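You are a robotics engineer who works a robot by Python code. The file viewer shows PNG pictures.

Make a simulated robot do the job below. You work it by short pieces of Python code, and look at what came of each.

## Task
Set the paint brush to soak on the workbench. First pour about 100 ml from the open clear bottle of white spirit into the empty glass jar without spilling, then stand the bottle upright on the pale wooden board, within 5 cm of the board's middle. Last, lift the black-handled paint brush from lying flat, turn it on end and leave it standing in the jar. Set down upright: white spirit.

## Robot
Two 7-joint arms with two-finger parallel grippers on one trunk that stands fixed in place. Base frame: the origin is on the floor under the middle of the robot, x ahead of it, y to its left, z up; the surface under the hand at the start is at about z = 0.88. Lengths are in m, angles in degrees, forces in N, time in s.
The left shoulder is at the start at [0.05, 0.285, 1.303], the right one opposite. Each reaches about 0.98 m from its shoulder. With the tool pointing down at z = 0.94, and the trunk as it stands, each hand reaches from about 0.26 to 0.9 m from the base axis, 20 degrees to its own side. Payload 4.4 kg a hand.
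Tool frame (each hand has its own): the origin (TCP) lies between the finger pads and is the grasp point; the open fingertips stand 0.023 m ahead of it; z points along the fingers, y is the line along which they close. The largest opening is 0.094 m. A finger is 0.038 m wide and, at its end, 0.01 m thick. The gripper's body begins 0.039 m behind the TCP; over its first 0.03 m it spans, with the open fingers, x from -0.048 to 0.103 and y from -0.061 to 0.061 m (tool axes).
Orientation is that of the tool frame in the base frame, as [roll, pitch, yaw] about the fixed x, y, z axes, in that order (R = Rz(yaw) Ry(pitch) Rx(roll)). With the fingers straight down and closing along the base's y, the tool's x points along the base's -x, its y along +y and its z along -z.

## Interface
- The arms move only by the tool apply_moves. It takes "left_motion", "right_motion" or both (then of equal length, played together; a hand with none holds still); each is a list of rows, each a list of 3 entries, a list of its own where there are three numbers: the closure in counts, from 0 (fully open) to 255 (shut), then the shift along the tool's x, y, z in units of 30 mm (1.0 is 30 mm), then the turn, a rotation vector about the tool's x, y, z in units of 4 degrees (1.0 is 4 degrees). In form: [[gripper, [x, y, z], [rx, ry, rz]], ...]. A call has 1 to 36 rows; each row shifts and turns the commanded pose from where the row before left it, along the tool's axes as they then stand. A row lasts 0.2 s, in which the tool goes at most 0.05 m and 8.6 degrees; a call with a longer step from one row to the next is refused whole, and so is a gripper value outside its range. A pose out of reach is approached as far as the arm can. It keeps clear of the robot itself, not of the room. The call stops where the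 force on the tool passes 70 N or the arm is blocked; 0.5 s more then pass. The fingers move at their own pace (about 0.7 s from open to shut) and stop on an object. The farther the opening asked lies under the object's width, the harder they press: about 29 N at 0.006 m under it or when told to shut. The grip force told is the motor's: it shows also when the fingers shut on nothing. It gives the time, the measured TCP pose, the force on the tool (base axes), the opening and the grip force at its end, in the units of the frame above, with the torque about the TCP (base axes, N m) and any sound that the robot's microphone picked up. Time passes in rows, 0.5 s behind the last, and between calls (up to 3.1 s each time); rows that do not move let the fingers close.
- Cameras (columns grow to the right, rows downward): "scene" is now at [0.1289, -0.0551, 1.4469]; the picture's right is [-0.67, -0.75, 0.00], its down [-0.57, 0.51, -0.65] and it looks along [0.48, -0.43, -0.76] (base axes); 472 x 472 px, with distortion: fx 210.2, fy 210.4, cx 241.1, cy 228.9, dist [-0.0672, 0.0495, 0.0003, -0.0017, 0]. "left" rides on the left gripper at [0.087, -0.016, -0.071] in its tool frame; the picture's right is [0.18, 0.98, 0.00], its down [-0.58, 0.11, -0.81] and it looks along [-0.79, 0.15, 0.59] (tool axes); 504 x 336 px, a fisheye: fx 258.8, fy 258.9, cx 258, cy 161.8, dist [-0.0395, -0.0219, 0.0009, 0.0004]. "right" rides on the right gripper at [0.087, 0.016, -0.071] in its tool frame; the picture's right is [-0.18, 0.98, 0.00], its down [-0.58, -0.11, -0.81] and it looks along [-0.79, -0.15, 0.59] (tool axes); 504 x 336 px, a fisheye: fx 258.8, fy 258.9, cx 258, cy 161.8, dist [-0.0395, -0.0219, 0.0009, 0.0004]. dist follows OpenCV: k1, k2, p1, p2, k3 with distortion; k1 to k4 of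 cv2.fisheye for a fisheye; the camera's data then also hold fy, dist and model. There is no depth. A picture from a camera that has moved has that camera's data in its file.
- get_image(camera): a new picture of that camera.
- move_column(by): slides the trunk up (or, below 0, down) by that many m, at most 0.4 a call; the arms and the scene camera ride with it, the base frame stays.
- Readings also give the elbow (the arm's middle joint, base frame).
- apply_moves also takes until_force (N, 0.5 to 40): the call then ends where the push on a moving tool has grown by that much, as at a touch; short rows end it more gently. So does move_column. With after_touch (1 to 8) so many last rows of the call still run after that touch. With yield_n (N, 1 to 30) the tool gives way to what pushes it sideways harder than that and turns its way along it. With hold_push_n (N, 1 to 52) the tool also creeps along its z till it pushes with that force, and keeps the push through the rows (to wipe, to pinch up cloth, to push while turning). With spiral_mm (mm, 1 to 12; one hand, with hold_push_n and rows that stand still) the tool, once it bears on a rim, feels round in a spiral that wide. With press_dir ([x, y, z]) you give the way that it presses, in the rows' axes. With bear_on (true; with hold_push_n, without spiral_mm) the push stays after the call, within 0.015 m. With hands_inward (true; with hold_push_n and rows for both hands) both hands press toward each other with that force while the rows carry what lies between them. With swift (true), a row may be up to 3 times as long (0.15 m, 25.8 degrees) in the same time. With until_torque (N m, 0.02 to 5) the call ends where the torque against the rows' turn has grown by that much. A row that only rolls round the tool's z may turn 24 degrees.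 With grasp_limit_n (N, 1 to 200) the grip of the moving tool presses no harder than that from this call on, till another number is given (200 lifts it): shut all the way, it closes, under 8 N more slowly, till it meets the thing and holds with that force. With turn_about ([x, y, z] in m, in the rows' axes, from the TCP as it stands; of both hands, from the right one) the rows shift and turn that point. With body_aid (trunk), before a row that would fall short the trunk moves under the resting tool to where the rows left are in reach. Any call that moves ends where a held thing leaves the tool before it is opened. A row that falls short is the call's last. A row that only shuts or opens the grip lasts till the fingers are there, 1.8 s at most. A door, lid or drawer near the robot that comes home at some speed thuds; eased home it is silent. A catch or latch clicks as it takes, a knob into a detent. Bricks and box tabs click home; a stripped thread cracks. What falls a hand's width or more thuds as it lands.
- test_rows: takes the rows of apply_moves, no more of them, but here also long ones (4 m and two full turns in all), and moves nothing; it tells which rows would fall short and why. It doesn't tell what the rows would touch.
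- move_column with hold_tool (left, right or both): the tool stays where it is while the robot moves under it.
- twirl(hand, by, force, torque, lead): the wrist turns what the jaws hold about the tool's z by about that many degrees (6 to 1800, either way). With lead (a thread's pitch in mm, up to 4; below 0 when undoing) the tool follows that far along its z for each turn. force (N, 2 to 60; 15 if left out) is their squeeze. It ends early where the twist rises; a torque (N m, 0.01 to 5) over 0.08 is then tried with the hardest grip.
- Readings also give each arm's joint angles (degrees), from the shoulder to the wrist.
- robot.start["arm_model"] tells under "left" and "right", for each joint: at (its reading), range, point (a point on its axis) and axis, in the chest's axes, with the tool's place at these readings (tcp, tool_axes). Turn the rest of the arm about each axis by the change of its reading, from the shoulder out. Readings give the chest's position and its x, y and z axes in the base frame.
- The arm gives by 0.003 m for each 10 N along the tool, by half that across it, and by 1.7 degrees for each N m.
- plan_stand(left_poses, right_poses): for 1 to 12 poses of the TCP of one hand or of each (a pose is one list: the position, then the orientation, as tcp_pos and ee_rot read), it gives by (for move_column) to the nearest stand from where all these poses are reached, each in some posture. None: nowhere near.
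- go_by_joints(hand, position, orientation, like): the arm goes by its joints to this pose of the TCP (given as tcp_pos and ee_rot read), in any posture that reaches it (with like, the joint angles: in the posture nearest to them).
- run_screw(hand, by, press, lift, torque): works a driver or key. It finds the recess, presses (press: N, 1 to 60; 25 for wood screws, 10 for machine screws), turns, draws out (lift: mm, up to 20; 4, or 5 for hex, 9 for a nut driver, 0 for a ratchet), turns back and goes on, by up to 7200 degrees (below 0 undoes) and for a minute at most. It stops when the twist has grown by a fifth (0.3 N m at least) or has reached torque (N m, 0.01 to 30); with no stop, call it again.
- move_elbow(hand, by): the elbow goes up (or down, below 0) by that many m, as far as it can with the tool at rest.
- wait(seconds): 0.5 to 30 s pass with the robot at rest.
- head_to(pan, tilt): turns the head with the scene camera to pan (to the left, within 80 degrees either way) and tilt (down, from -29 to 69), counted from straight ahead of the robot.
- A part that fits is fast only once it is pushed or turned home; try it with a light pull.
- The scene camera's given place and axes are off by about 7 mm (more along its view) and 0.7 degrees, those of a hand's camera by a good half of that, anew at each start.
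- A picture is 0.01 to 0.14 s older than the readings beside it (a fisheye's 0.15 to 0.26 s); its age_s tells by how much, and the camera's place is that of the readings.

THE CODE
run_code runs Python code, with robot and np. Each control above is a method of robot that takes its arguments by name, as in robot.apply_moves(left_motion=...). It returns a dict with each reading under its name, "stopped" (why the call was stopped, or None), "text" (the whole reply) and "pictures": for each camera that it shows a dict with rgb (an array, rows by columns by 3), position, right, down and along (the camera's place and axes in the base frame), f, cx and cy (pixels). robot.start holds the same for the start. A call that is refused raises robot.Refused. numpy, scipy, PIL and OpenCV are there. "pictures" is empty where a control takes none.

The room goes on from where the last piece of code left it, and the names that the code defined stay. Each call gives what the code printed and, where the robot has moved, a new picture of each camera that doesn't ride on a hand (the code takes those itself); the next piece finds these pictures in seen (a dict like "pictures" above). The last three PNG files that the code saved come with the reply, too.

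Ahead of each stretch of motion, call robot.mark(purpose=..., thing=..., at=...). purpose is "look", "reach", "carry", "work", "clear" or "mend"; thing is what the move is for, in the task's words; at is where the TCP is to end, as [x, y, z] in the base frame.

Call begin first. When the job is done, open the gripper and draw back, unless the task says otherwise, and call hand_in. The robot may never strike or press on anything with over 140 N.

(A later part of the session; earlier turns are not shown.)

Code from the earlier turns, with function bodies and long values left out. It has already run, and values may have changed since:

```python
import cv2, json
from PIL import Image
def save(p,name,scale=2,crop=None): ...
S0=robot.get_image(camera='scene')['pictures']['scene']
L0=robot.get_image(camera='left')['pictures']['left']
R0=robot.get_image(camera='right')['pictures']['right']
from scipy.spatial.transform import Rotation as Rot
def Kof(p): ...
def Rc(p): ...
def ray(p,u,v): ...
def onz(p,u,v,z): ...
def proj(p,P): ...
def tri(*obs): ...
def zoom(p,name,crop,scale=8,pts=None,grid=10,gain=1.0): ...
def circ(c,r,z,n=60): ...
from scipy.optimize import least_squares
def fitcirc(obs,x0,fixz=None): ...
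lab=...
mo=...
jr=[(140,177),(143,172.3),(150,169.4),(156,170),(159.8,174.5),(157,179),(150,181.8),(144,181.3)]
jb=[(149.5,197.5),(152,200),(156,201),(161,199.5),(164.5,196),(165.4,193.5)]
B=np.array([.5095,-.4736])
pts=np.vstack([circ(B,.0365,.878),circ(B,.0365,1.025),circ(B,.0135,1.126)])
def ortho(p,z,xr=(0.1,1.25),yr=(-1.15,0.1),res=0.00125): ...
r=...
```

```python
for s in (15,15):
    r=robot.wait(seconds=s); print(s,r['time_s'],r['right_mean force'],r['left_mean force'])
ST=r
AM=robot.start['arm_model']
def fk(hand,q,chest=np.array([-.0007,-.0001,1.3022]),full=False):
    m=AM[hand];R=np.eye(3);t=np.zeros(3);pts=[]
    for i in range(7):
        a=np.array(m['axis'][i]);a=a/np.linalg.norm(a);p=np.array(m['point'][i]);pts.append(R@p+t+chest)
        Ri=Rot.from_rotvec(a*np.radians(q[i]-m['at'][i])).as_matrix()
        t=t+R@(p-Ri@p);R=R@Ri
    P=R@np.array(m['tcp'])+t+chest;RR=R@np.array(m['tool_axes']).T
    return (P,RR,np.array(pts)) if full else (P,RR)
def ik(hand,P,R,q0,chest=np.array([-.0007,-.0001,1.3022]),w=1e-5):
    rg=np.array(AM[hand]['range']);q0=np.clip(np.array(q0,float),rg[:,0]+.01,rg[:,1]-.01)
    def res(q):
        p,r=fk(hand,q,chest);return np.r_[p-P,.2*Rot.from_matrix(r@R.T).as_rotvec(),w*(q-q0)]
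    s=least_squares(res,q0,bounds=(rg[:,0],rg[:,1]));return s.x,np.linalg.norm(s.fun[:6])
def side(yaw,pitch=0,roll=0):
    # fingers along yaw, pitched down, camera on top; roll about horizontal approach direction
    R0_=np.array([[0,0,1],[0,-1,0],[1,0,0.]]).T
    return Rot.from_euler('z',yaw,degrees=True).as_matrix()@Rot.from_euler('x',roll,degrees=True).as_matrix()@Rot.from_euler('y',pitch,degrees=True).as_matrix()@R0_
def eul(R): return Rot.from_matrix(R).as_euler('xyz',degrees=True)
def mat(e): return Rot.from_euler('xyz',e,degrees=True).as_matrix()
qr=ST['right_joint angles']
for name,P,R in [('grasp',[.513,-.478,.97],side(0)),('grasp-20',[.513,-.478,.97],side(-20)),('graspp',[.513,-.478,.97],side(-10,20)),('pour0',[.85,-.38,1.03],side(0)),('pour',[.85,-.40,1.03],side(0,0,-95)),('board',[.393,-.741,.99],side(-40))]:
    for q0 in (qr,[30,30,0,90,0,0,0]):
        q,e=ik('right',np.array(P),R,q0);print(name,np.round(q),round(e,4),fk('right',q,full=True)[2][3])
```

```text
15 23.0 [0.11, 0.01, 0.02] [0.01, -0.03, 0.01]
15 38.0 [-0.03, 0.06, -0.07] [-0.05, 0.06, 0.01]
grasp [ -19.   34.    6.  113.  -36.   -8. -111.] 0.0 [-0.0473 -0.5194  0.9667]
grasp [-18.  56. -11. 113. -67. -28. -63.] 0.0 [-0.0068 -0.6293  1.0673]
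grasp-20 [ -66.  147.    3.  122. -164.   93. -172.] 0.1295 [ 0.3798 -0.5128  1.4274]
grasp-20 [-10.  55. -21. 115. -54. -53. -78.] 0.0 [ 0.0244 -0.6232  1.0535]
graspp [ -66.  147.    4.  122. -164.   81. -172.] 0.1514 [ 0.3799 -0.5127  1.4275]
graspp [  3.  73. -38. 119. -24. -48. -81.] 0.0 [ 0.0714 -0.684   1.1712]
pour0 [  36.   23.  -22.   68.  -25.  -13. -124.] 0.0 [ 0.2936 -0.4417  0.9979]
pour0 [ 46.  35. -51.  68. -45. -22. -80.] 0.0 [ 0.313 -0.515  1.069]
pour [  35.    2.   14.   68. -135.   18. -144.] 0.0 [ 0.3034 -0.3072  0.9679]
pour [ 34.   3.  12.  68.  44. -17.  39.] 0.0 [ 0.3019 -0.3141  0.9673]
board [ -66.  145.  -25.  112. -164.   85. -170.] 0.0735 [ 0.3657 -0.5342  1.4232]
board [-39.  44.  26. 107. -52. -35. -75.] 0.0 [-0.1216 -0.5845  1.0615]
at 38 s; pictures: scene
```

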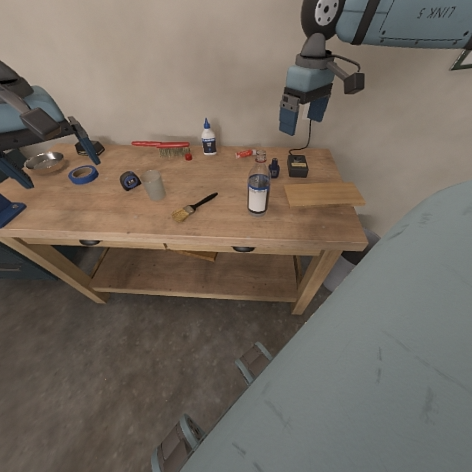

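```python
def pose_of(r,h): return np.array(r[h+'_tcp_pos']),mat(r[h+'_ee_rot'])
CMD={h:pose_of(ST,h) for h in ('left','right')}
def rows_from(start,poses,grip):
    P,R=start;rows=[]
    for i,(p,r) in enumerate(poses):
        g=grip[i] if hasattr(grip,'__len__') else grip
        rows.append([int(g),[float(v) for v in R.T@(np.array(p)-P)/.03],[float(v) for v in np.degrees(Rot.from_matrix(R.T@r).as_rotvec())/4]]);P,R=np.array(p),r
    return rows
J=np.array([.851,-.239])
for yaw in (0,-15):
    Rg=side(yaw);Pg=np.array([.513,-.478,.975]);Pp=Pg-.12*Rg[:,2]+[0,0,.03]
    qp,e=ik('right',Pp,Rg,[-25,65,0,125,-70,-30,-70]);print(qp,e)
    path=[]
    for s in np.linspace(0,1,11):
        p,r,pts=fk('right',np.array(qr)*(1-s)+qp*s,full=True);r=Rot.from_matrix(r).as_matrix();path.append((p,r));print(round(s,1),p,r[:,2],r[:,0],pts[3],pts[5])
    seq=path[1:]+[(Pg,Rg),(Pg+[0,0,.05],Rg),(np.array([.8,-.40,1.02]),side(0,0,-30)),(np.array([.85,-.39,1.0]),side(0,0,-60)),(np.array([.85,-.40,1.01]),side(0,0,-85)),(np.array([.85,-.40,1.04]),side(0,0,-100))]
    t=robot.test_rows(right_motion=rows_from(CMD['right'],seq,0));print(t['text'],t.keys())
```

```text
[-40.482   90.6542 -18.4169 127.6256 -69.4346 -66.1416 -41.6414] 4.7881748969026506e-06
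0.0 [ 0.4066 -0.4861  1.2547] [ 0.0004 -0.0004 -1.    ] [-1.      0.0005 -0.0004] [ 0.0688 -0.698   1.3794] [ 0.4065 -0.4861  1.4167]
0.1 [ 0.4306 -0.4592  1.2096] [ 0.1014  0.1797 -0.9785] [-0.9776  0.2002 -0.0645] [ 0.0738 -0.6993  1.37  ] [ 0.4142 -0.4883  1.3681]
0.2 [ 0.4493 -0.4343  1.1709] [ 0.2074  0.3432 -0.9161] [-0.9085  0.415  -0.0502] [ 0.0776 -0.7006  1.3603] [ 0.4157 -0.4899  1.3193]
0.3 [ 0.4633 -0.4139  1.1382] [ 0.3217  0.4746 -0.8193] [-0.7921  0.609   0.0418] [ 0.0801 -0.7016  1.3505] [ 0.4111 -0.4908  1.2709]
0.4 [ 0.4726 -0.4001  1.1107] [ 0.4446  0.5614 -0.6979] [-0.6349  0.7472  0.1965] [ 0.0813 -0.7026  1.3406] [ 0.4006 -0.491   1.2238]
0.5 [ 0.4772 -0.3942  1.0874] [ 0.5733  0.5949 -0.5634] [-0.4518  0.8032  0.3883] [ 0.0812 -0.7034  1.3309] [ 0.3843 -0.4905  1.1786]
0.6 [ 0.4762 -0.3968  1.067 ] [ 0.701   0.5712 -0.4271] [-0.2659  0.765   0.5866] [ 0.0798 -0.704   1.3214] [ 0.3626 -0.4894  1.1362]
0.7 [ 0.4685 -0.4079  1.0487] [ 0.8182  0.4914 -0.2984] [-0.105   0.6382  0.7627] [ 0.0772 -0.7045  1.3123] [ 0.3359 -0.4875  1.097 ]
0.8 [ 0.4528 -0.4264  1.032 ] [ 0.914   0.3618 -0.1837] [0.004  0.4448 0.8956] [ 0.0735 -0.7049  1.3037] [ 0.3047 -0.485   1.0618]
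0.9 [ 0.4279 -0.4505  1.0172] [ 0.9775  0.1932 -0.0849] [0.0414 0.219  0.9748] [ 0.0686 -0.7051  1.2958] [ 0.2695 -0.4818  1.031 ]
1.0 [ 0.393 -0.478  1.005] [ 1. -0.  0.] [-0.  0.  1.] [ 0.0628 -0.7051  1.2887] [ 0.231 -0.478  1.005]
every row is in reach dict_keys(['stopped', 'text', 'every row is in reach', 'pictures'])
[-37.0762  51.8456  -3.734  131.5754 -61.1844 -49.5504 -78.3633] 1.219944627298577e-06
0.0 [ 0.4066 -0.4861  1.2547] [ 0.0004 -0.0004 -1.    ] [-1.      0.0005 -0.0004] [ 0.0688 -0.698   1.3794] [ 0.4065 -0.4861  1.4167]
0.1 [ 0.4264 -0.4518  1.2088] [ 0.0982  0.2414 -0.9655] [-0.9888  0.1335 -0.0672] [ 0.0716 -0.703   1.3425] [ 0.4105 -0.4909  1.3652]
0.2 [ 0.4416 -0.4181  1.1738] [ 0.2018  0.4585 -0.8655] [-0.9511  0.3029 -0.0613] [ 0.0697 -0.7051  1.3055] [ 0.4089 -0.4924  1.314 ]
0.3 [ 0.4536 -0.3896  1.1485] [ 0.3184  0.6246 -0.7131] [-0.8802  0.4741  0.0223] [ 0.0631 -0.704   1.269 ] [ 0.402  -0.4908  1.264 ]
0.4 [ 0.463  -0.3697  1.1303] [ 0.4506  0.719  -0.5292] [-0.7722  0.6113  0.1731] [ 0.0519 -0.6999  1.2337] [ 0.39   -0.4861  1.216 ]
0.5 [ 0.4696 -0.3605  1.1158] [ 0.5944  0.7291 -0.3394] [-0.6299  0.6844  0.3671] [ 0.0363 -0.6928  1.2004] [ 0.3734 -0.4786  1.1707]
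0.6 [ 0.4723 -0.3627  1.1014] [ 0.7391  0.652  -0.1695] [-0.4646  0.6755  0.5725] [ 0.0168 -0.6828  1.1696] [ 0.3525 -0.4683  1.1289]
0.7 [ 0.4688 -0.3754  1.0843] [ 0.8679  0.495  -0.0414] [-0.296   0.5823  0.7572] [-0.0063 -0.6698  1.1419] [ 0.3282 -0.4556  1.091 ]
0.8 [ 0.4566 -0.3961  1.0624] [0.9611 0.2744 0.0305] [-0.148   0.4189  0.8959] [-0.0325 -0.654   1.1178] [ 0.3009 -0.4406  1.0575]
0.9 [ 0.4333 -0.4214  1.0356] [0.999  0.0139 0.0421] [-0.0441  0.213   0.9761] [-0.0612 -0.6356  1.0979] [ 0.2715 -0.4237  1.0288]
1.0 [ 0.3971 -0.4469  1.005 ] [ 0.9659 -0.2588  0.    ] [-0. -0.  1.] [-0.0918 -0.6146  1.0823] [ 0.2406 -0.405   1.005 ]
every row is in reach dict_keys(['stopped', 'text', 'every row is in reach', 'pictures'])
at 38 s; pictures: scene
```

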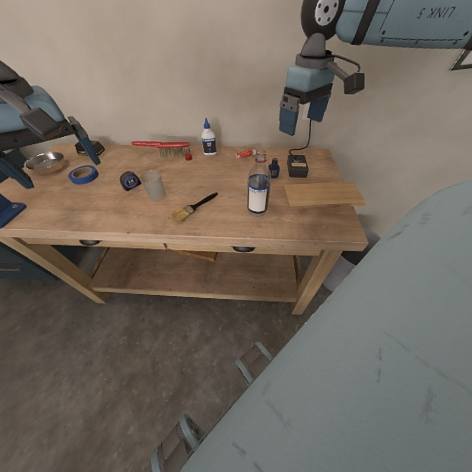

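```python
CAM={'left':(np.array([.087,-.016,-.071]),None),'right':(np.array([.087,.016,-.071]),None)}
for h,p in (('left',L0),('right',R0)):
    P,R=pose_of(robot.start,h);CAM[h]=(R.T@(np.array(p['position'])-P),R.T@Rc(p))
print(CAM)
def vcam(h,P,R):
    p=dict(L0 if h=='left' else R0);M=R@CAM[h][1];p['position']=P+R@CAM[h][0];p['right'],p['down'],p['along']=M.T;return p
Rdown=np.diag([-1.,1,-1])
Rz=lambda a:Rot.from_euler('z',a,degrees=True).as_matrix()
Ry=lambda a:Rot.from_euler('y',a,degrees=True).as_matrix()
Rx=lambda a:Rot.from_euler('x',a,degrees=True).as_matrix()
ql=ST['left_joint angles']
for az,el,d,pit in [(-55,28,.32,22),(-65,28,.31,22),(-70,25,.30,25)]:
    v=np.array([np.cos(np.radians(az))*np.cos(np.radians(el)),np.sin(np.radians(az))*np.cos(np.radians(el)),-np.sin(np.radians(el))])
    C=np.r_[J,.94]-d*v;R=Rz(az)@Ry(-pit)@Rz(-10.7)@Rdown;P=C-R@CAM['left'][0]
    q,e=ik('left',P,R,ql);print(az,P,C,np.round(q),round(e,4),fk('left',q,full=True)[2][[3,5]])
    print(proj(vcam('left',P,R),[np.r_[J,.88],np.r_[J,.98],np.r_[J,1.03],[.85,-.40,1.02]]))
    print(robot.test_rows(left_motion=rows_from(CMD['left'],[(P,R)],0))['text'])
```

```text
{'left': (array([ 0.0855, -0.0152, -0.0707]), array([[ 0.1865, -0.5822, -0.7914],
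       [ 0.9825,  0.1099,  0.1507],
       [-0.0007, -0.8056,  0.5925]])), 'right': (array([ 0.0871,  0.016 , -0.0713]), array([[-0.1838, -0.5803, -0.7934],
       [ 0.983 , -0.1087, -0.1483],
       [-0.0002, -0.8071,  0.5903]]))}
-55 [ 0.7495 -0.0957  1.0572] [ 0.6889 -0.0076  1.0902] [  93.    1. -112.   63.  -90.   48. -172.] 0.0381 [[ 0.4693  0.2713  1.318 ]
 [ 0.6772 -0.0505  1.2015]]
[[257.7215  61.6067]
 [257.7127 130.2826]
 [257.7149 172.1911]
 [201.2552 182.67  ]]
left hand would fall short: row 1 (row 1: joint 7 at its end (1 is at the shoulder); short by 0.048 m and 13.0 degrees; another posture of the arm reaches the last pose; with body_aid the robot looks for a place from which the rows are in reach)
-65 [ 0.7797 -0.0883  1.0525] [0.7353 0.0091 1.0855] [  97.   -0. -121.   64.  -90.   38. -172.] 0.0743 [[ 0.4674  0.2641  1.3419]
 [ 0.6782 -0.0389  1.1865]]
[[257.7218  60.4925]
 [257.7127 131.3086]
 [257.7153 174.7404]
 [216.022  186.1766]]
left hand would fall short: row 1 (row 1: joint 7 at its end (1 is at the shoulder); short by 0.089 m and 25.0 degrees; another posture of the arm reaches the last pose; with body_aid the robot looks for a place from which the rows are in reach)
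-70 [ 0.7943 -0.0859  1.0394] [0.758  0.0165 1.0668] [  98.   -2. -128.   64.  -90.   27. -172.] 0.0869 [[ 0.4659  0.2557  1.3513]
 [ 0.68   -0.0259  1.1635]]
[[257.7224  57.9066]
 [257.7127 133.0348]
 [257.7157 178.1938]
 [223.831  184.335 ]]
left hand would fall short: row 1 (row 1: joint 7 at its end (1 is at the shoulder); short by 0.109 m and 30.0 degrees; another posture of the arm reaches the last pose; with body_aid the robot looks for a place from which the rows are in reach)
at 38 s; pictures: scene
```

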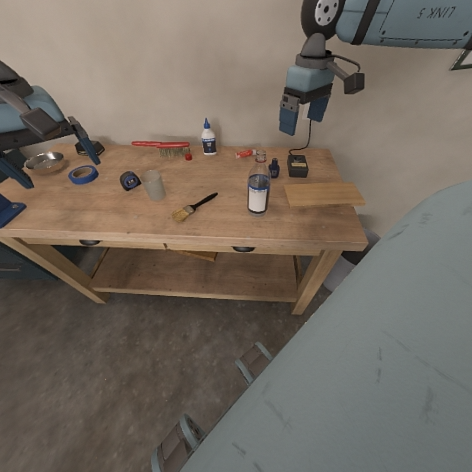

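```python
for az,el,d,pit,yw in [(-48,28,.29,15,-48),(-45,30,.28,15,-45),(-50,30,.28,15,-47)]:
    v=np.array([np.cos(np.radians(az))*np.cos(np.radians(el)),np.sin(np.radians(az))*np.cos(np.radians(el)),-np.sin(np.radians(el))])
    C=np.r_[J,.94]-d*v;R=Rz(yw)@Ry(-pit)@Rdown;P=C-R@CAM['left'][0]
    q,e=ik('left',P,R,ql);print(az,P,C,np.round(q),round(e,4),fk('left',q,full=True)[2][[3,5]])
    print(proj(vcam('left',P,R),[np.r_[J,.88],np.r_[J,.98],np.r_[J,1.03],[.85,-.40,1.02]]), proj(S0,[P,P+R@[0,-.06,.02]]))
    print(robot.test_rows(left_motion=rows_from(CMD['left'],[(P,R)],0))['text'])
# right reach path
from scipy.spatial.transform import Slerp
def ease(n,a=0.25):
    t=(np.arange(n)+.5)/n;v=np.minimum(1,np.minimum(t,1-t)/a);v=np.sin(v*np.pi/2);return np.cumsum(v)/v.sum()
Rg=side(-8);Pg=np.array([.513,-.478,.98]);Pp=Pg-.115*Rg[:,2]+[0,0,.02]
qp,e=ik('right',Pp,Rg,[-35,75,-10,128,-68,-58,-55],w=1e-4);print(qp,e)
P0=CMD['right'][0];reach=[]
def grip_pts():
    o=[]
    for x in (-.019,.019):
        for y in (-.06,-.047,.047,.06):
            for z in (.023,0,-.039):o.append([x,y,z])
    for x in (-.05,0,.05,.125):
        for y in (-.065,0,.065):
            for z in (-.039,-.07,-.12):o.append([x,y,z])
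    return np.array(o)
GP=grip_pts()
for s in ease(30,.15):
    p,r=fk('right',np.array(qr)*(1-s)+qp*s);r=Rot.from_matrix(r).as_matrix()
    p=P0*(1-s)+Pp*s+np.array([-.012,.04,0])*np.sin(np.pi*s);reach.append((p,r))
reach[-1]=(Pp,Rg)
print(min(np.linalg.norm((p+GP@r.T)[:,:2]-[.51,-.474],axis=1).min() for p,r in reach))
rw=rows_from(CMD['right'],reach,0);print(max(np.linalg.norm(x[2]) for x in rw)*4,robot.test_rows(right_motion=rw)['text'])
```

```text
-48 [ 0.7585 -0.1135  1.0299] [ 0.6797 -0.0487  1.0761] [  85.   -7. -101.   46.  -90.   63. -172.] 0.0128 [[ 0.4622  0.2167  1.261 ]
 [ 0.7177 -0.0825  1.186 ]]
[[228.0763  87.3968]
 [218.5196 163.0403]
 [213.9014 209.6951]
 [142.105  208.1939]] [[120.6075 191.0678]
 [141.6379 195.9486]]
left hand would fall short: row 1 (row 1: joint 7 at its end (1 is at the shoulder); short by 0.015 m and 3.0 degrees; another posture of the arm reaches the last pose; with body_aid the robot looks for a place from which the rows are in reach)
-45 [ 0.7616 -0.1281  1.0338] [ 0.6795 -0.0675  1.08  ] [  84.  -10. -100.   40.  -90.   64. -172.] 0.0085 [[ 0.4574  0.1936  1.258 ]
 [ 0.7233 -0.098   1.19  ]]
[[229.412   78.2492]
 [219.4361 154.7975]
 [214.4813 203.2483]
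 [135.3345 202.411 ]] [[124.2574 187.6114]
 [145.3625 191.8774]]
left hand would fall short: row 1 (row 1: joint 7 at its end (1 is at the shoulder); short by 0.009 m and 2.0 degrees; another posture of the arm reaches the last pose; with body_aid the robot looks for a place from which the rows are in reach)
-50 [ 0.775  -0.1167  1.0338] [ 0.6951 -0.0532  1.08  ] [  85.   -8. -101.   42.  -90.   63. -172.] 0.019 [[ 0.4599  0.2039  1.2614]
 [ 0.7271 -0.0856  1.1895]]
[[218.9747  76.8347]
 [207.0479 153.2822]
 [201.2934 201.7464]
 [130.632  202.0774]] [[119.0785 187.1737]
 [140.0388 191.8621]]
left hand would fall short: row 1 (row 1: joint 7 at its end (1 is at the shoulder); short by 0.025 m and 4.0 degrees; another posture of the arm reaches the last pose; with body_aid the robot looks for a place from which the rows are in reach)
[-37.6282  73.6228 -12.6619 129.1466 -64.5968 -59.2413 -58.4033] 3.0176831130563312e-05
0.054178556882048874
7.375146532665148 every row is in reach
at 38 s; pictures: scene
```

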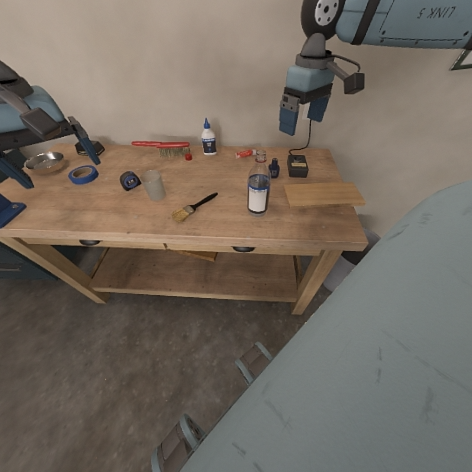

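```python
reach=[]
for s in ease(30,.15):
    p,r=fk('right',np.array(qr)*(1-s)+qp*s);r=Rot.from_matrix(r).as_matrix()
    p=P0*(1-s)+Pp*s+np.array([-.03,.03,0])*np.sin(np.pi*s);reach.append((p,r))
reach[-1]=(Pp,Rg)
cl=[np.linalg.norm((p+GP@r.T)[:,:2]-[.51,-.474],axis=1) for p,r in reach]
print(np.round([c.min() for c in cl],3),[int(c.argmin()) for c in cl])
rw=rows_from(CMD['right'],reach,0);t=robot.test_rows(right_motion=rw)['text'];print(t)
def brief(r,h='right'):
    print('t',r['time_s'],'stop',r['stopped'],{k[len(h)+1:]:v for k,v in r.items() if k.startswith(h)},r['chest position'],[ (k,v) for k,v in r.items() if 'sound' in k])
def go(h,poses,grip,**kw):
    global ST
    r=robot.apply_moves(**{h+'_motion':rows_from(CMD[h],poses,grip)},**kw);ST=r
    CMD[h]=(np.array(poses[-1][0]),poses[-1][1]) if not r['stopped'] else pose_of(r,h)
    brief(r,h);P,R=pose_of(r,h);print('err',P-poses[-1][0],np.degrees(Rot.from_matrix(R@poses[-1][1].T).as_rotvec()));return r
def pic(c): 
    p=robot.get_image(camera=c)['pictures'][c];p['cam']=c;return p
S0['cam']='scene';L0['cam']='left';R0['cam']='right'
if t.startswith('every') and min(c.min() for c in cl)>.065:
    robot.mark(purpose='reach',thing='bottle of white spirit',at=Pg.tolist())
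    go('right',reach,0);R1=pic('right');S1=pic('scene');ST1=ST;save(R1,'r.png',2)
```

```text
[0.055 0.057 0.062 0.067 0.071 0.071 0.07  0.07  0.071 0.073 0.076 0.08  0.085 0.086 0.083 0.08  0.079 0.078 0.078 0.079 0.082 0.085 0.087 0.089 0.092 0.094
 0.097 0.099 0.1   0.099] [27, 27, 27, 27, 31, 31, 30, 30, 30, 30, 30, 30, 30, 9, 9, 9, 9, 9, 9, 9, 9, 9, 21, 21, 18, 18, 18, 18, 3, 3]
every row is in reach
at 38 s; pictures: scene
```

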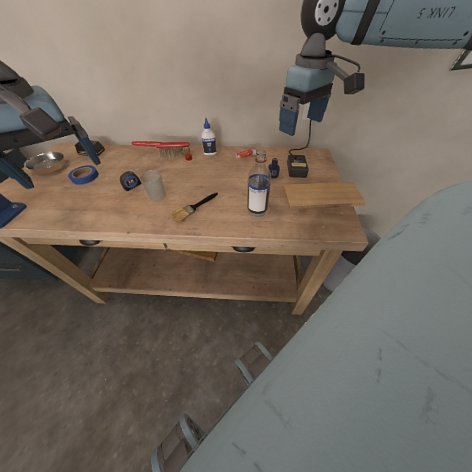

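```python
robot.mark(purpose='reach',thing='bottle of white spirit',at=Pg.tolist())
go('right',reach,0);R1=pic('right');S1=pic('scene');ST1=ST;save(R1,'r.png',2)
```

```text
t 45.5 stop None {'tcp_pos': [0.3974, -0.4605, 1.0003], 'ee_rot': [2.9, -89.6, 169.2], 'contact_force': [-0.7, -0.1, 0.2], 'torque': [-0.01, -0.04, -0.02], 'grip_width': 0.094, 'grasp_force': 0.2, 'joint angles': [-25.7, -3.2, 28.5, 129.1, -119.7, 22.0, -48.4], 'elbow': [-0.113, -0.271, 0.9178], "joints allow a turn about the tool's z of": [0.0, -170.0]} [-0.0005, 0.0002, 1.302] []
err [-0.0017  0.0015  0.0003] [-0.0753 -0.3928  0.1   ]
at 45 s; pictures: scene, r.png
```

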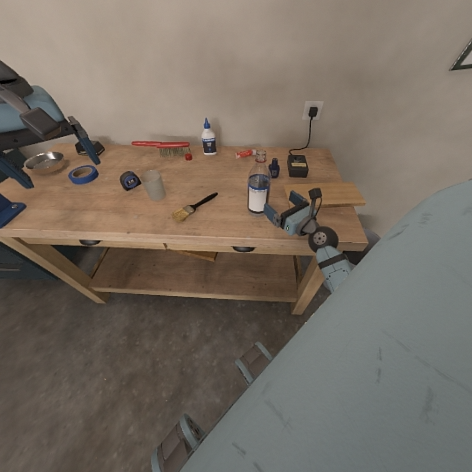

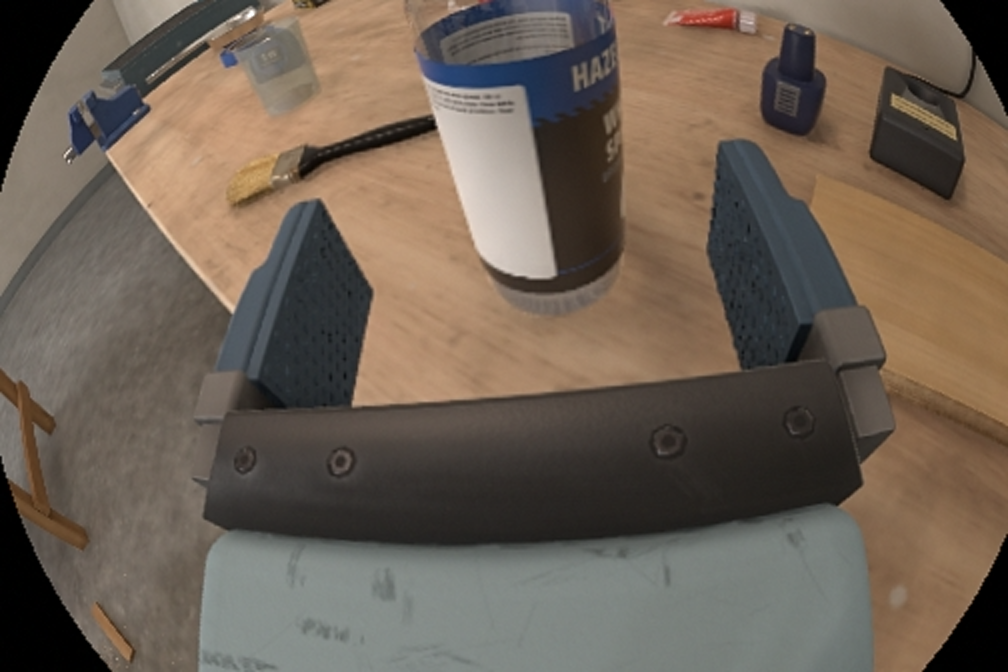

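```python
print(ST['text'])
zoom(R1,'a.png',(190,0,330,170),6)
zoom(R1,'b.png',(90,0,230,115),8)
Image.fromarray(ortho(R1,.88)).save('c.png')
```

```text
time_s: 45.5
left_tcp_pos: [0.5831, -0.0309, 1.2539]
left_ee_rot: [-180.0, 0.1, -180.0]
left_contact_force: [-0.1, 0.2, 0.0]
left_torque: [0.02, -0.02, 0.03]
left_grip_width: 0.0944
left_grasp_force: 0.1
left_joint angles: [90.4, 10.0, -74.8, 85.5, -90.8, 105.3, -104.5]
left_elbow: [0.4676, 0.3388, 1.3109]
right_tcp_pos: [0.3974, -0.4605, 1.0003]
right_ee_rot: [2.9, -89.6, 169.2]
right_contact_force: [-0.7, -0.1, 0.2]
right_torque: [-0.01, -0.04, -0.02]
right_grip_width: 0.094
right_grasp_force: 0.2
right_joint angles: [-25.7, -3.2, 28.5, 129.1, -119.7, 22.0, -48.4]
right_elbow: [-0.113, -0.271, 0.9178]
right joints allow a turn about the tool's z of: [0.0, -170.0]
trunk travel left (down, up): [-0.382, 0.181]
chest position: [-0.0005, 0.0002, 1.302]
chest axes: [[1.0, 0.0, -0.0002], [0.0, 1.0, -0.0003], [0.0002, 0.0003, 1.0]]
head pan, tilt: [-41.8, 49.7]
at 45 s; pictures: a.png, b.png, c.png
```

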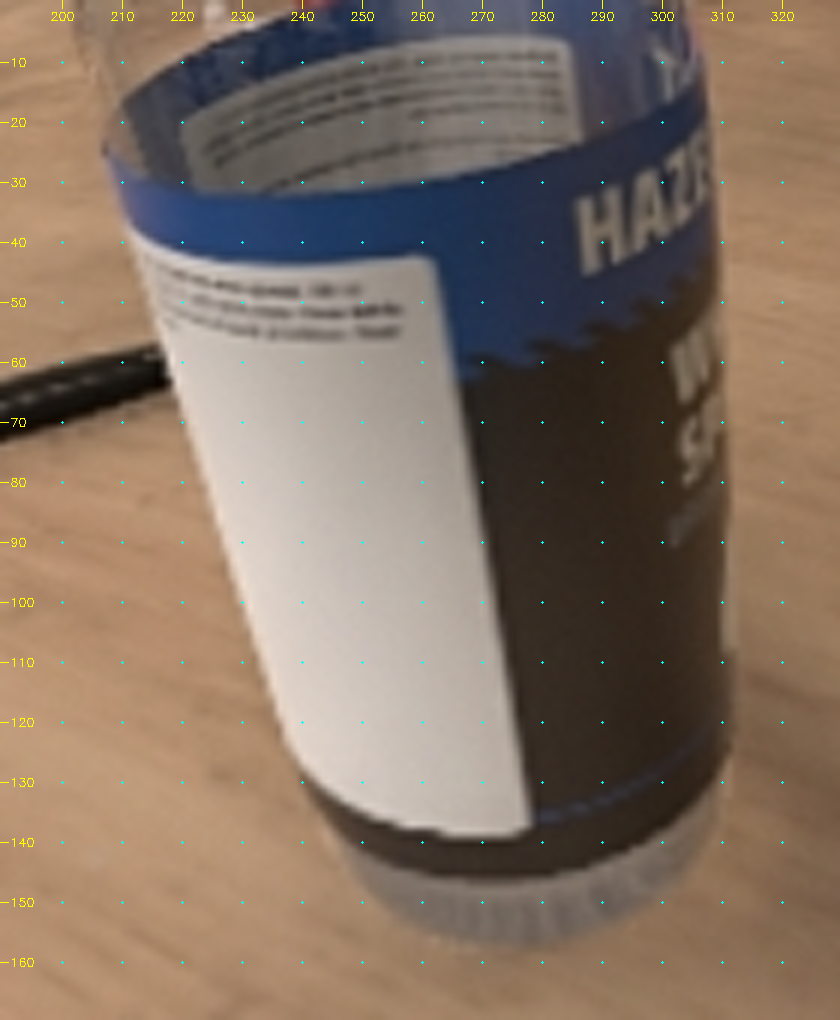

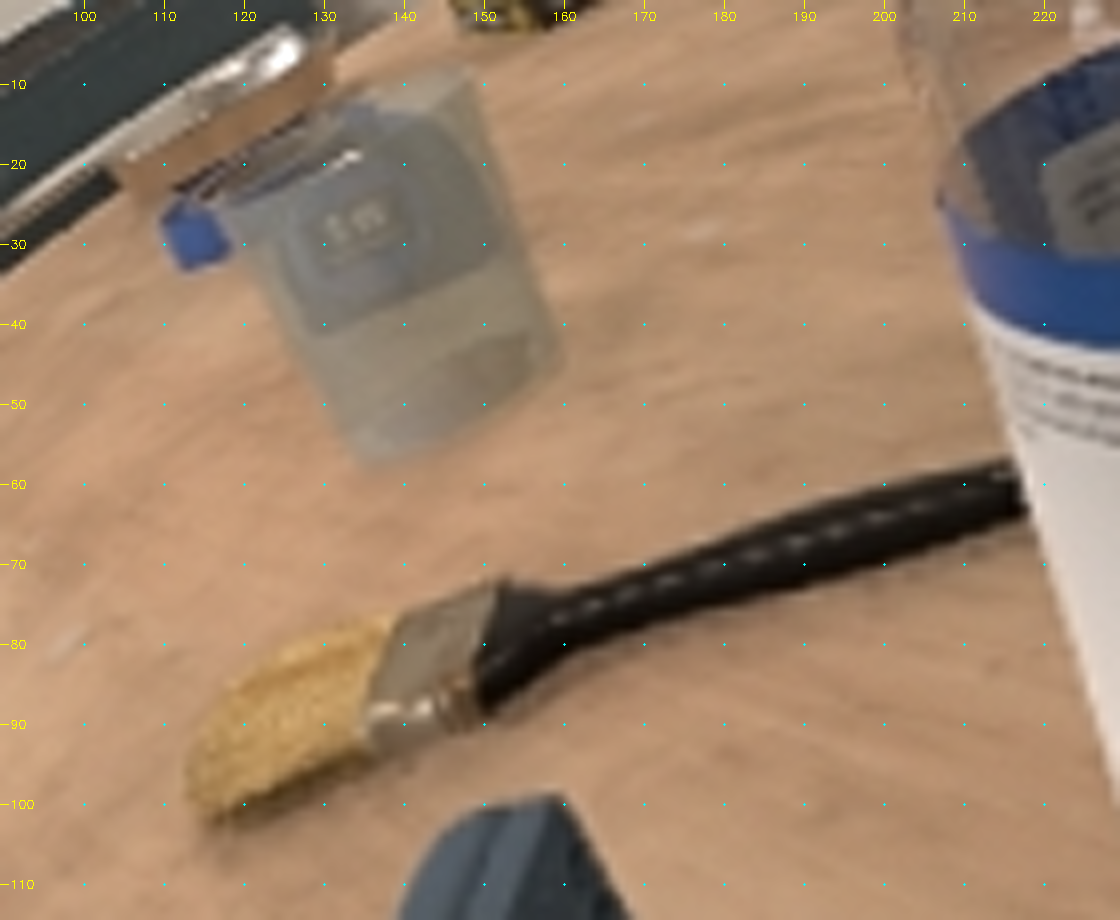

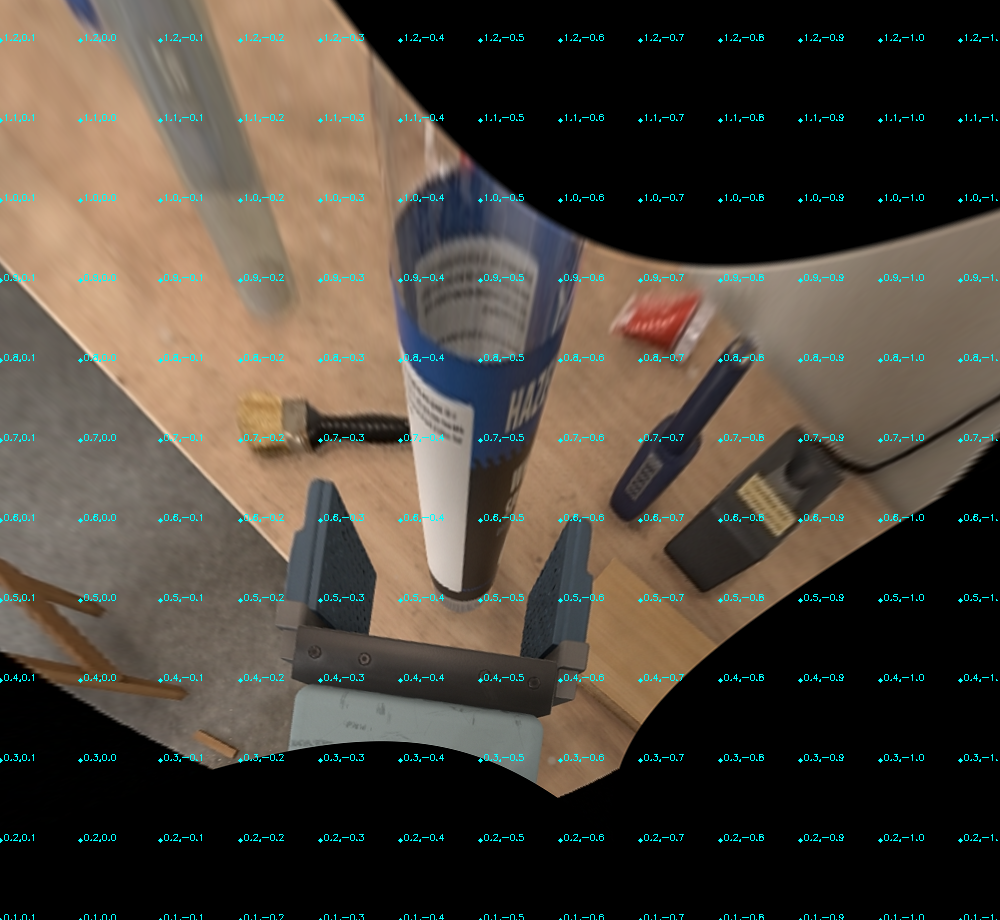

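```python
def tiles(items,name,half=12,scale=8,cols=6):
    T=[]
    for p,uv,lab in items:
        u,v=int(round(uv[0])),int(round(uv[1]))
        im=np.pad(p['rgb'],((60,60),(60,60),(0,0)))
        if not(-40<u<p['rgb'].shape[1]+40 and -40<v<p['rgb'].shape[0]+40): t=np.zeros(((2*half+1)*scale,)*2+(3,),np.uint8)
        else:
            c=im[v+60-half:v+61+half,u+60-half:u+61+half].astype(float);m=np.median(c,axis=(0,1));c=np.clip((c-m)*2+m,0,255).astype(np.uint8)
            t=cv2.resize(c,None,fx=scale,fy=scale,interpolation=cv2.INTER_CUBIC)
            for a in range(-10,11,5):
                for b in range(-10,11,5): cv2.circle(t,(int((half+a+.5)*scale),int((half+b+.5)*scale)),1 if (a or b) else 2,(0,255,255),-1)
        cv2.putText(t,'%s %d,%d'%(lab,u,v),(2,12),0,.42,(255,255,0),1);T.append(t)
    while len(T)%cols:T.append(np.zeros_like(T[0]))
    Image.fromarray(np.vstack([np.hstack(T[i:i+cols]) for i in range(0,len(T),cols)])).save(name)
cand={'knot':[.743,-.067,.88],'w1':onz(S0,135.3,216.5,.88),'w2':onz(L0,101.3,111.5,.88),'w3':onz(S0,163.3,180,.88),'w4':onz(S0,323,226.5,.88),
'k2':onz(R0,228,50,.88),'k3':onz(R0,162.5,69.5,.88),'bc':onz(R0,186.5,57.5,.897),'w5':onz(S0,341.3,212.7,.88),'chg':onz(R0,160,74.5,.88)}
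it=[(p,proj(p,X)[0],k+n) for k,X in cand.items() for p,n in ((S0,' S0'),(L0,' L0'),(R0,' R0'),(R1,' R1'))]
tiles(it[:20],'a.png',cols=4);tiles(it[20:],'b.png',cols=4)
zoom(R1,'c.png',(320,0,500,130),6)
```

```text
at 45 s; pictures: a.png, b.png, c.png
```

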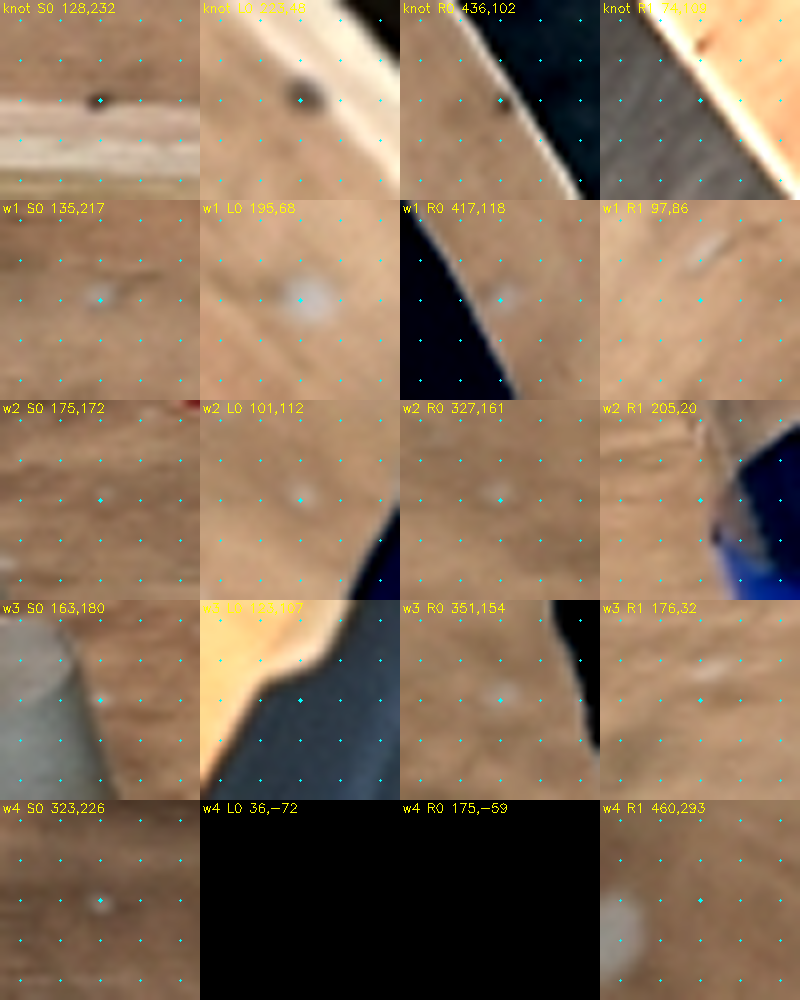

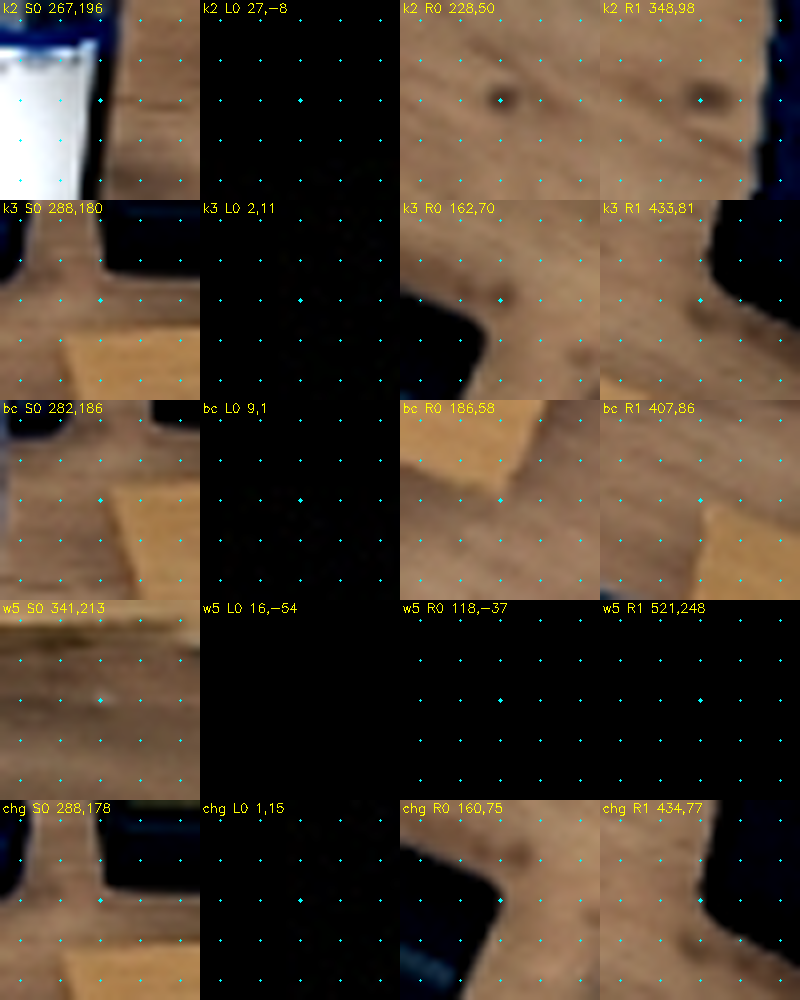

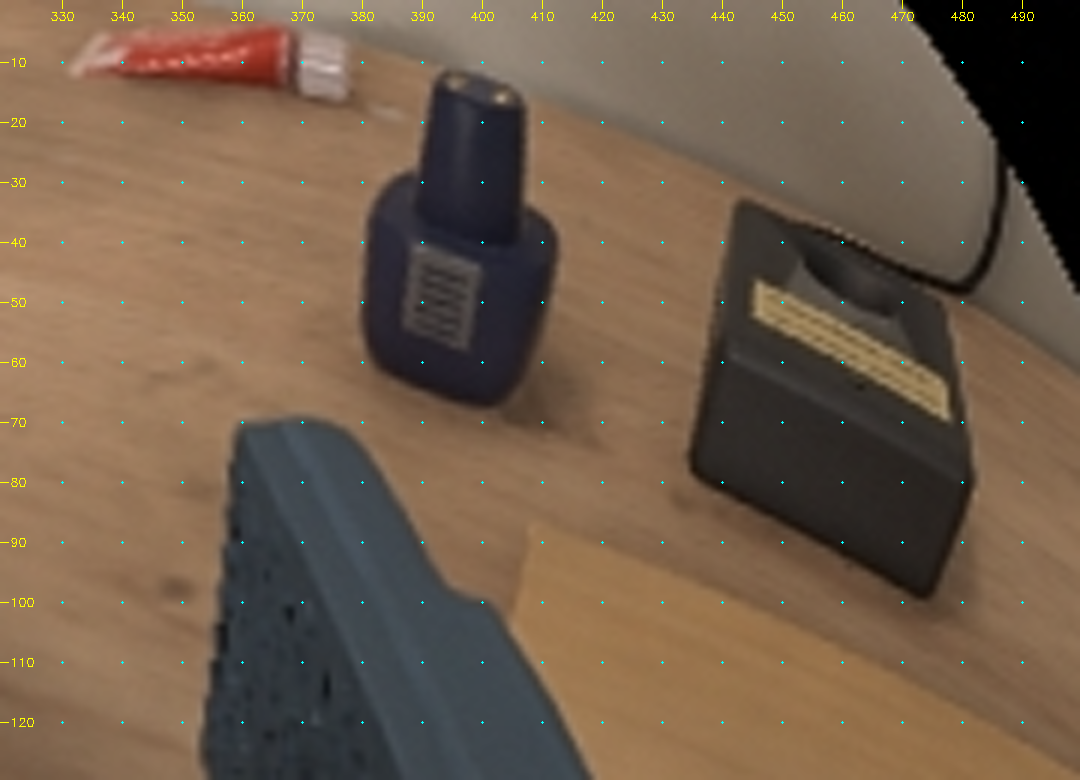

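```python
PIC={'S0':S0,'L0':L0,'R0':R0,'R1':R1}
OBS={
'knot':(1,{'S0':(127.6,232.1),'L0':(223.5,47.5),'R0':(436.5,102.5),'R1':(74.1,102.1)}),
'w1':(1,{'S0':(135.1,216.5),'L0':(196,68),'R0':(417.4,117.7),'R1':(97.8,80)}),
'w2':(1,{'L0':(101.3,111.4),'R0':(326.8,160.1)}),
'w3':(1,{'S0':(163.2,179.9),'R0':(351.3,153.2),'R1':(177.1,28.4)}),
'w4':(1,{'S0':(323,226.4),'R1':(448.7,297.3)}),
'k2':(1,{'R0':(228.3,49.8),'R1':(349,97.6)}),
'k3':(1,{'R0':(162.4,69.4),'R1':(433.2,82.7)}),
'bc':(0,{'S0':(283.3,184.4),'R0':(186.4,57.4),'R1':(407.8,86.3)}),
'b1':(0,{'R0':(183,114.7),'R1':(395.6,13)}),
'b2':(0,{'R0':(177.3,112.8),'R1':(403.4,15.8)}),
'y1':(0,{'S0':(291.3,165.5),'R0':(149,91),'R1':(445,52.3)}),
'y2':(0,{'S0':(305.7,166.2),'R0':(123.3,80.5),'R1':(478,70)}),
'y3':(0,{'S0':(290.8,162.2),'R0':(145.3,100),'R1':(445.7,46)}),
'y4':(0,{'S0':(305.2,162.6),'R0':(120.5,89.3),'R1':(477.3,63)}),
'lt':(0,{'R0':(278.4,37.5),'R1':(262.3,42.2)}),
'lb':(0,{'R0':(274.6,13.9),'R1':(278.4,138.3)}),
'tip':(0,{'S0':(217.3,192.8),'R0':(311,95.2),'L0':(66.3,30.2)}),
'cap':(0,{'S0':(188.1,156.6),'R0':(294,176.3),'L0':(77,125.5)}),
'ring':(0,{'S0':(260.4,159.3),'R0':(286.3,100)}),
'bc2':(0,{'S0':(352.5,182),'R0':(65,25.7)}),
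}
OFF={c:np.zeros(6) for c in ('scene','left','right')}
def cor(p,off=None):
    o=(off or OFF)[p['cam']];q=dict(p);R=Rc(p);q['position']=np.array(p['position'])+R@o[:3]
    q['right'],q['down'],q['along']=(R@Rot.from_rotvec(o[3:]).as_matrix()).T;return q
def bundle():
    global OFF,ZB,PT
    names=list(OBS);X0=np.array([tri(*[(PIC[n],*uv) for n,uv in OBS[k][1].items()])[0] for k in names])
    def un(x): return {c:x[6*i:6*i+6] for i,c in enumerate(('scene','left','right'))},x[18],x[19:].reshape(-1,3)
    def res(x):
        off,z,X=un(x);C={n:cor(p,off) for n,p in PIC.items()};o=[]
        for k,Xk in zip(names,X):
            for n,uv in OBS[k][1].items():o+=list((proj(C[n],Xk)[0]-uv)/.4)
            if OBS[k][0]:o.append((Xk[2]-z)/.0003)
        o+=list(off['scene']/[.004,.004,.007,.008,.008,.008])
        for c in('left','right'):o+=list(off[c]/[.0025,.0025,.004,.006,.006,.006])
        o.append((z-.88)/.004);return np.array(o)
    s=least_squares(res,np.r_[np.zeros(18),.88,X0.ravel()],x_scale=.001,loss='soft_l1',f_scale=2.5)
    OFF,ZB,X=un(s.x);PT=dict(zip(names,X))
    for c in OFF:print(c,OFF[c][:3],np.degrees(OFF[c][3:]))
    print('z',ZB)
    for k in names:print(k,PT[k],{n:np.round(proj(cor(PIC[n]),PT[k])[0]-uv,1).tolist() for n,uv in OBS[k][1].items()})
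bundle()
print('label top',fitcirc([(cor(R0),[(255.5,62),(281,41),(308,65),(281,85.5),(262,48),(301,50),(300,79),(262,79)]),(cor(R1),[(207,24),(220,30.7),(240,32),(260,30),(280,25),(300,17.3),(220,9.5),(240,1.5)])],[.51,-.474,.035,1.025]))
print('label bot',fitcirc([(cor(R0),[(256,24),(263,15.5),(276,11.5),(288,14)]),(cor(R1),[(250,141),(260,145),(275,146.5),(290,143.7),(300,138.7),(308,131)])],[.51,-.474,.035,.9]))
print('mouth',fitcirc([(cor(R0),[(274.3,112),(300.6,112),(287,123),(278,119.7),(297,119.7)]),(cor(S0),[(255.8,152),(265.4,152.4),(260.5,149.6),(260.5,155)])],[.51,-.474,.014,1.125]))
print('jar rim',fitcirc([(cor(S0),jr),(cor(R1),[(116.5,25),(147.5,7.5),(133,19),(131,12.8)])],[.85,-.24,.038,.98]))
print('jar base',fitcirc([(cor(S0),jb),(cor(R1),[(136,58),(143,57),(150,53),(159.5,45.5)])],[.85,-.24,.032],ZB))
```

```text
scene [0.0011 0.0015 0.0072] [ 0.0562 -0.367   0.0957]
left [ 0.0005 -0.0014 -0.0012] [-0.2779  0.0124  0.0401]
right [-0.0002 -0.0043 -0.0021] [-0.9331  0.1298 -1.1612]
z 0.8800508155449311
knot [ 0.7433 -0.0664  0.8801] {'S0': [0.2, -0.0], 'L0': [-0.2, 0.0], 'R0': [0.5, 1.9], 'R1': [0.4, 1.6]}
w1 [ 0.7991 -0.1177  0.8801] {'S0': [0.1, -0.1], 'L0': [-0.1, -0.1], 'R0': [0.0, 1.5], 'R1': [0.0, 1.1]}
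w2 [ 0.9514 -0.379   0.8801] {'L0': [0.4, 0.2], 'R0': [-0.5, -0.5]}
w3 [ 0.9306 -0.3041  0.8801] {'S0': [-0.0, 0.1], 'R0': [-0.2, 0.1], 'R1': [-0.1, 0.1]}
w4 [ 0.3007 -0.5968  0.8801] {'S0': [0.3, 0.1], 'R1': [-0.1, -0.1]}
k2 [ 0.5541 -0.5746  0.88  ] {'R0': [0.7, -0.1], 'R1': [0.4, -0.1]}
k3 [ 0.565  -0.7249  0.8799] {'R0': [0.4, -0.7], 'R1': [0.5, -0.9]}
bc [ 0.5451 -0.657   0.8936] {'S0': [-0.4, -0.1], 'R0': [0.5, 0.1], 'R1': [0.5, 0.1]}
b1 [ 0.6373 -0.6847  0.9595] {'R0': [-0.1, -0.0], 'R1': [-0.1, -0.0]}
b2 [ 0.6309 -0.6954  0.958 ] {'R0': [-0.0, -0.0], 'R1': [-0.0, -0.0]}
y1 [ 0.5875 -0.7576  0.9195] {'S0': [0.1, 0.2], 'R0': [-0.3, -0.1], 'R1': [-0.2, -0.1]}
y2 [ 0.5433 -0.804   0.9189] {'S0': [0.1, -0.0], 'R0': [-0.2, -0.1], 'R1': [-0.2, -0.1]}
y3 [ 0.6093 -0.7798  0.918 ] {'S0': [-0.1, -0.1], 'R0': [-0.5, -0.3], 'R1': [-0.3, -0.1]}
y4 [ 0.5629 -0.8249  0.9184] {'S0': [-0.1, 0.1], 'R0': [-0.4, -0.3], 'R1': [-0.3, -0.1]}
lt [ 0.4738 -0.4755  1.0151] {'R0': [-0.7, 0.1], 'R1': [-0.3, 0.1]}
lb [ 0.4755 -0.4751  0.9202] {'R0': [0.7, -0.1], 'R1': [0.3, -0.0]}
tip [ 0.6913 -0.4231  0.8881] {'S0': [-0.1, -0.1], 'R0': [-0.2, 0.5], 'L0': [0.2, -0.6]}
cap [ 1.002  -0.4806  0.8939] {'S0': [-0.2, -0.3], 'R0': [0.0, -0.9], 'L0': [-0.2, 0.4]}
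ring [ 0.5137 -0.4741  1.0985] {'S0': [0.1, 0.1], 'R0': [0.0, 0.1]}
bc2 [ 0.3608 -0.9097  0.884 ] {'S0': [-0.0, 0.0], 'R0': [-0.0, -0.0]}
label top (array([ 0.5134, -0.4769,  0.0366,  1.0228]), np.float64(0.7226850803985552))
label bot (array([ 0.5114, -0.4774,  0.0368,  0.9102]), np.float64(0.1333279732162158))
mouth (array([ 0.5143, -0.4742,  0.0144,  1.1206]), np.float64(0.25782311817921033))
jar rim (array([ 0.8553, -0.2402,  0.0384,  0.9761]), np.float64(0.42867673650573035))
jar base (array([ 0.8568, -0.2384,  0.0335]), np.float64(0.4859224584813701))
at 45 s; pictures: none, as the robot has not moved
```

```python
it=[(R1,uv,'') for uv in [(159.5,98.7),(359.5,70),(170.7,231),(334,220.7),(122.3,230),(399.7,211),(186,145),(353.5,125)]]+[(L0,uv,'') for uv in [(159.5,74.5),(358,103),(192.5,228.5),(350.5,235.5),(126.5,219.5),(396,233.5),(165,128),(332,150)]]
tiles(it,'a.png',cols=4)
P,R=pose_of(ST1,'right')
tips=np.array([[x,y,.023] for x in(-.019,-.01,0,.01,.019) for y in(-.047,.047)])
zoom(cor(R1),'b.png',(120,50,400,200),4,P+tips@R.T)
a=zoom(cor(S1),None,(255,180,335,245),10,P+tips@R.T)
P_,R_=pose_of(robot.start,'right');b=zoom(cor(S0),None,(265,80,345,145),10,P_+tips@R_.T)
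Image.fromarray(np.hstack([a,b])).save('c.png')
```

```text
at 45 s; pictures: a.png, b.png, c.png
```

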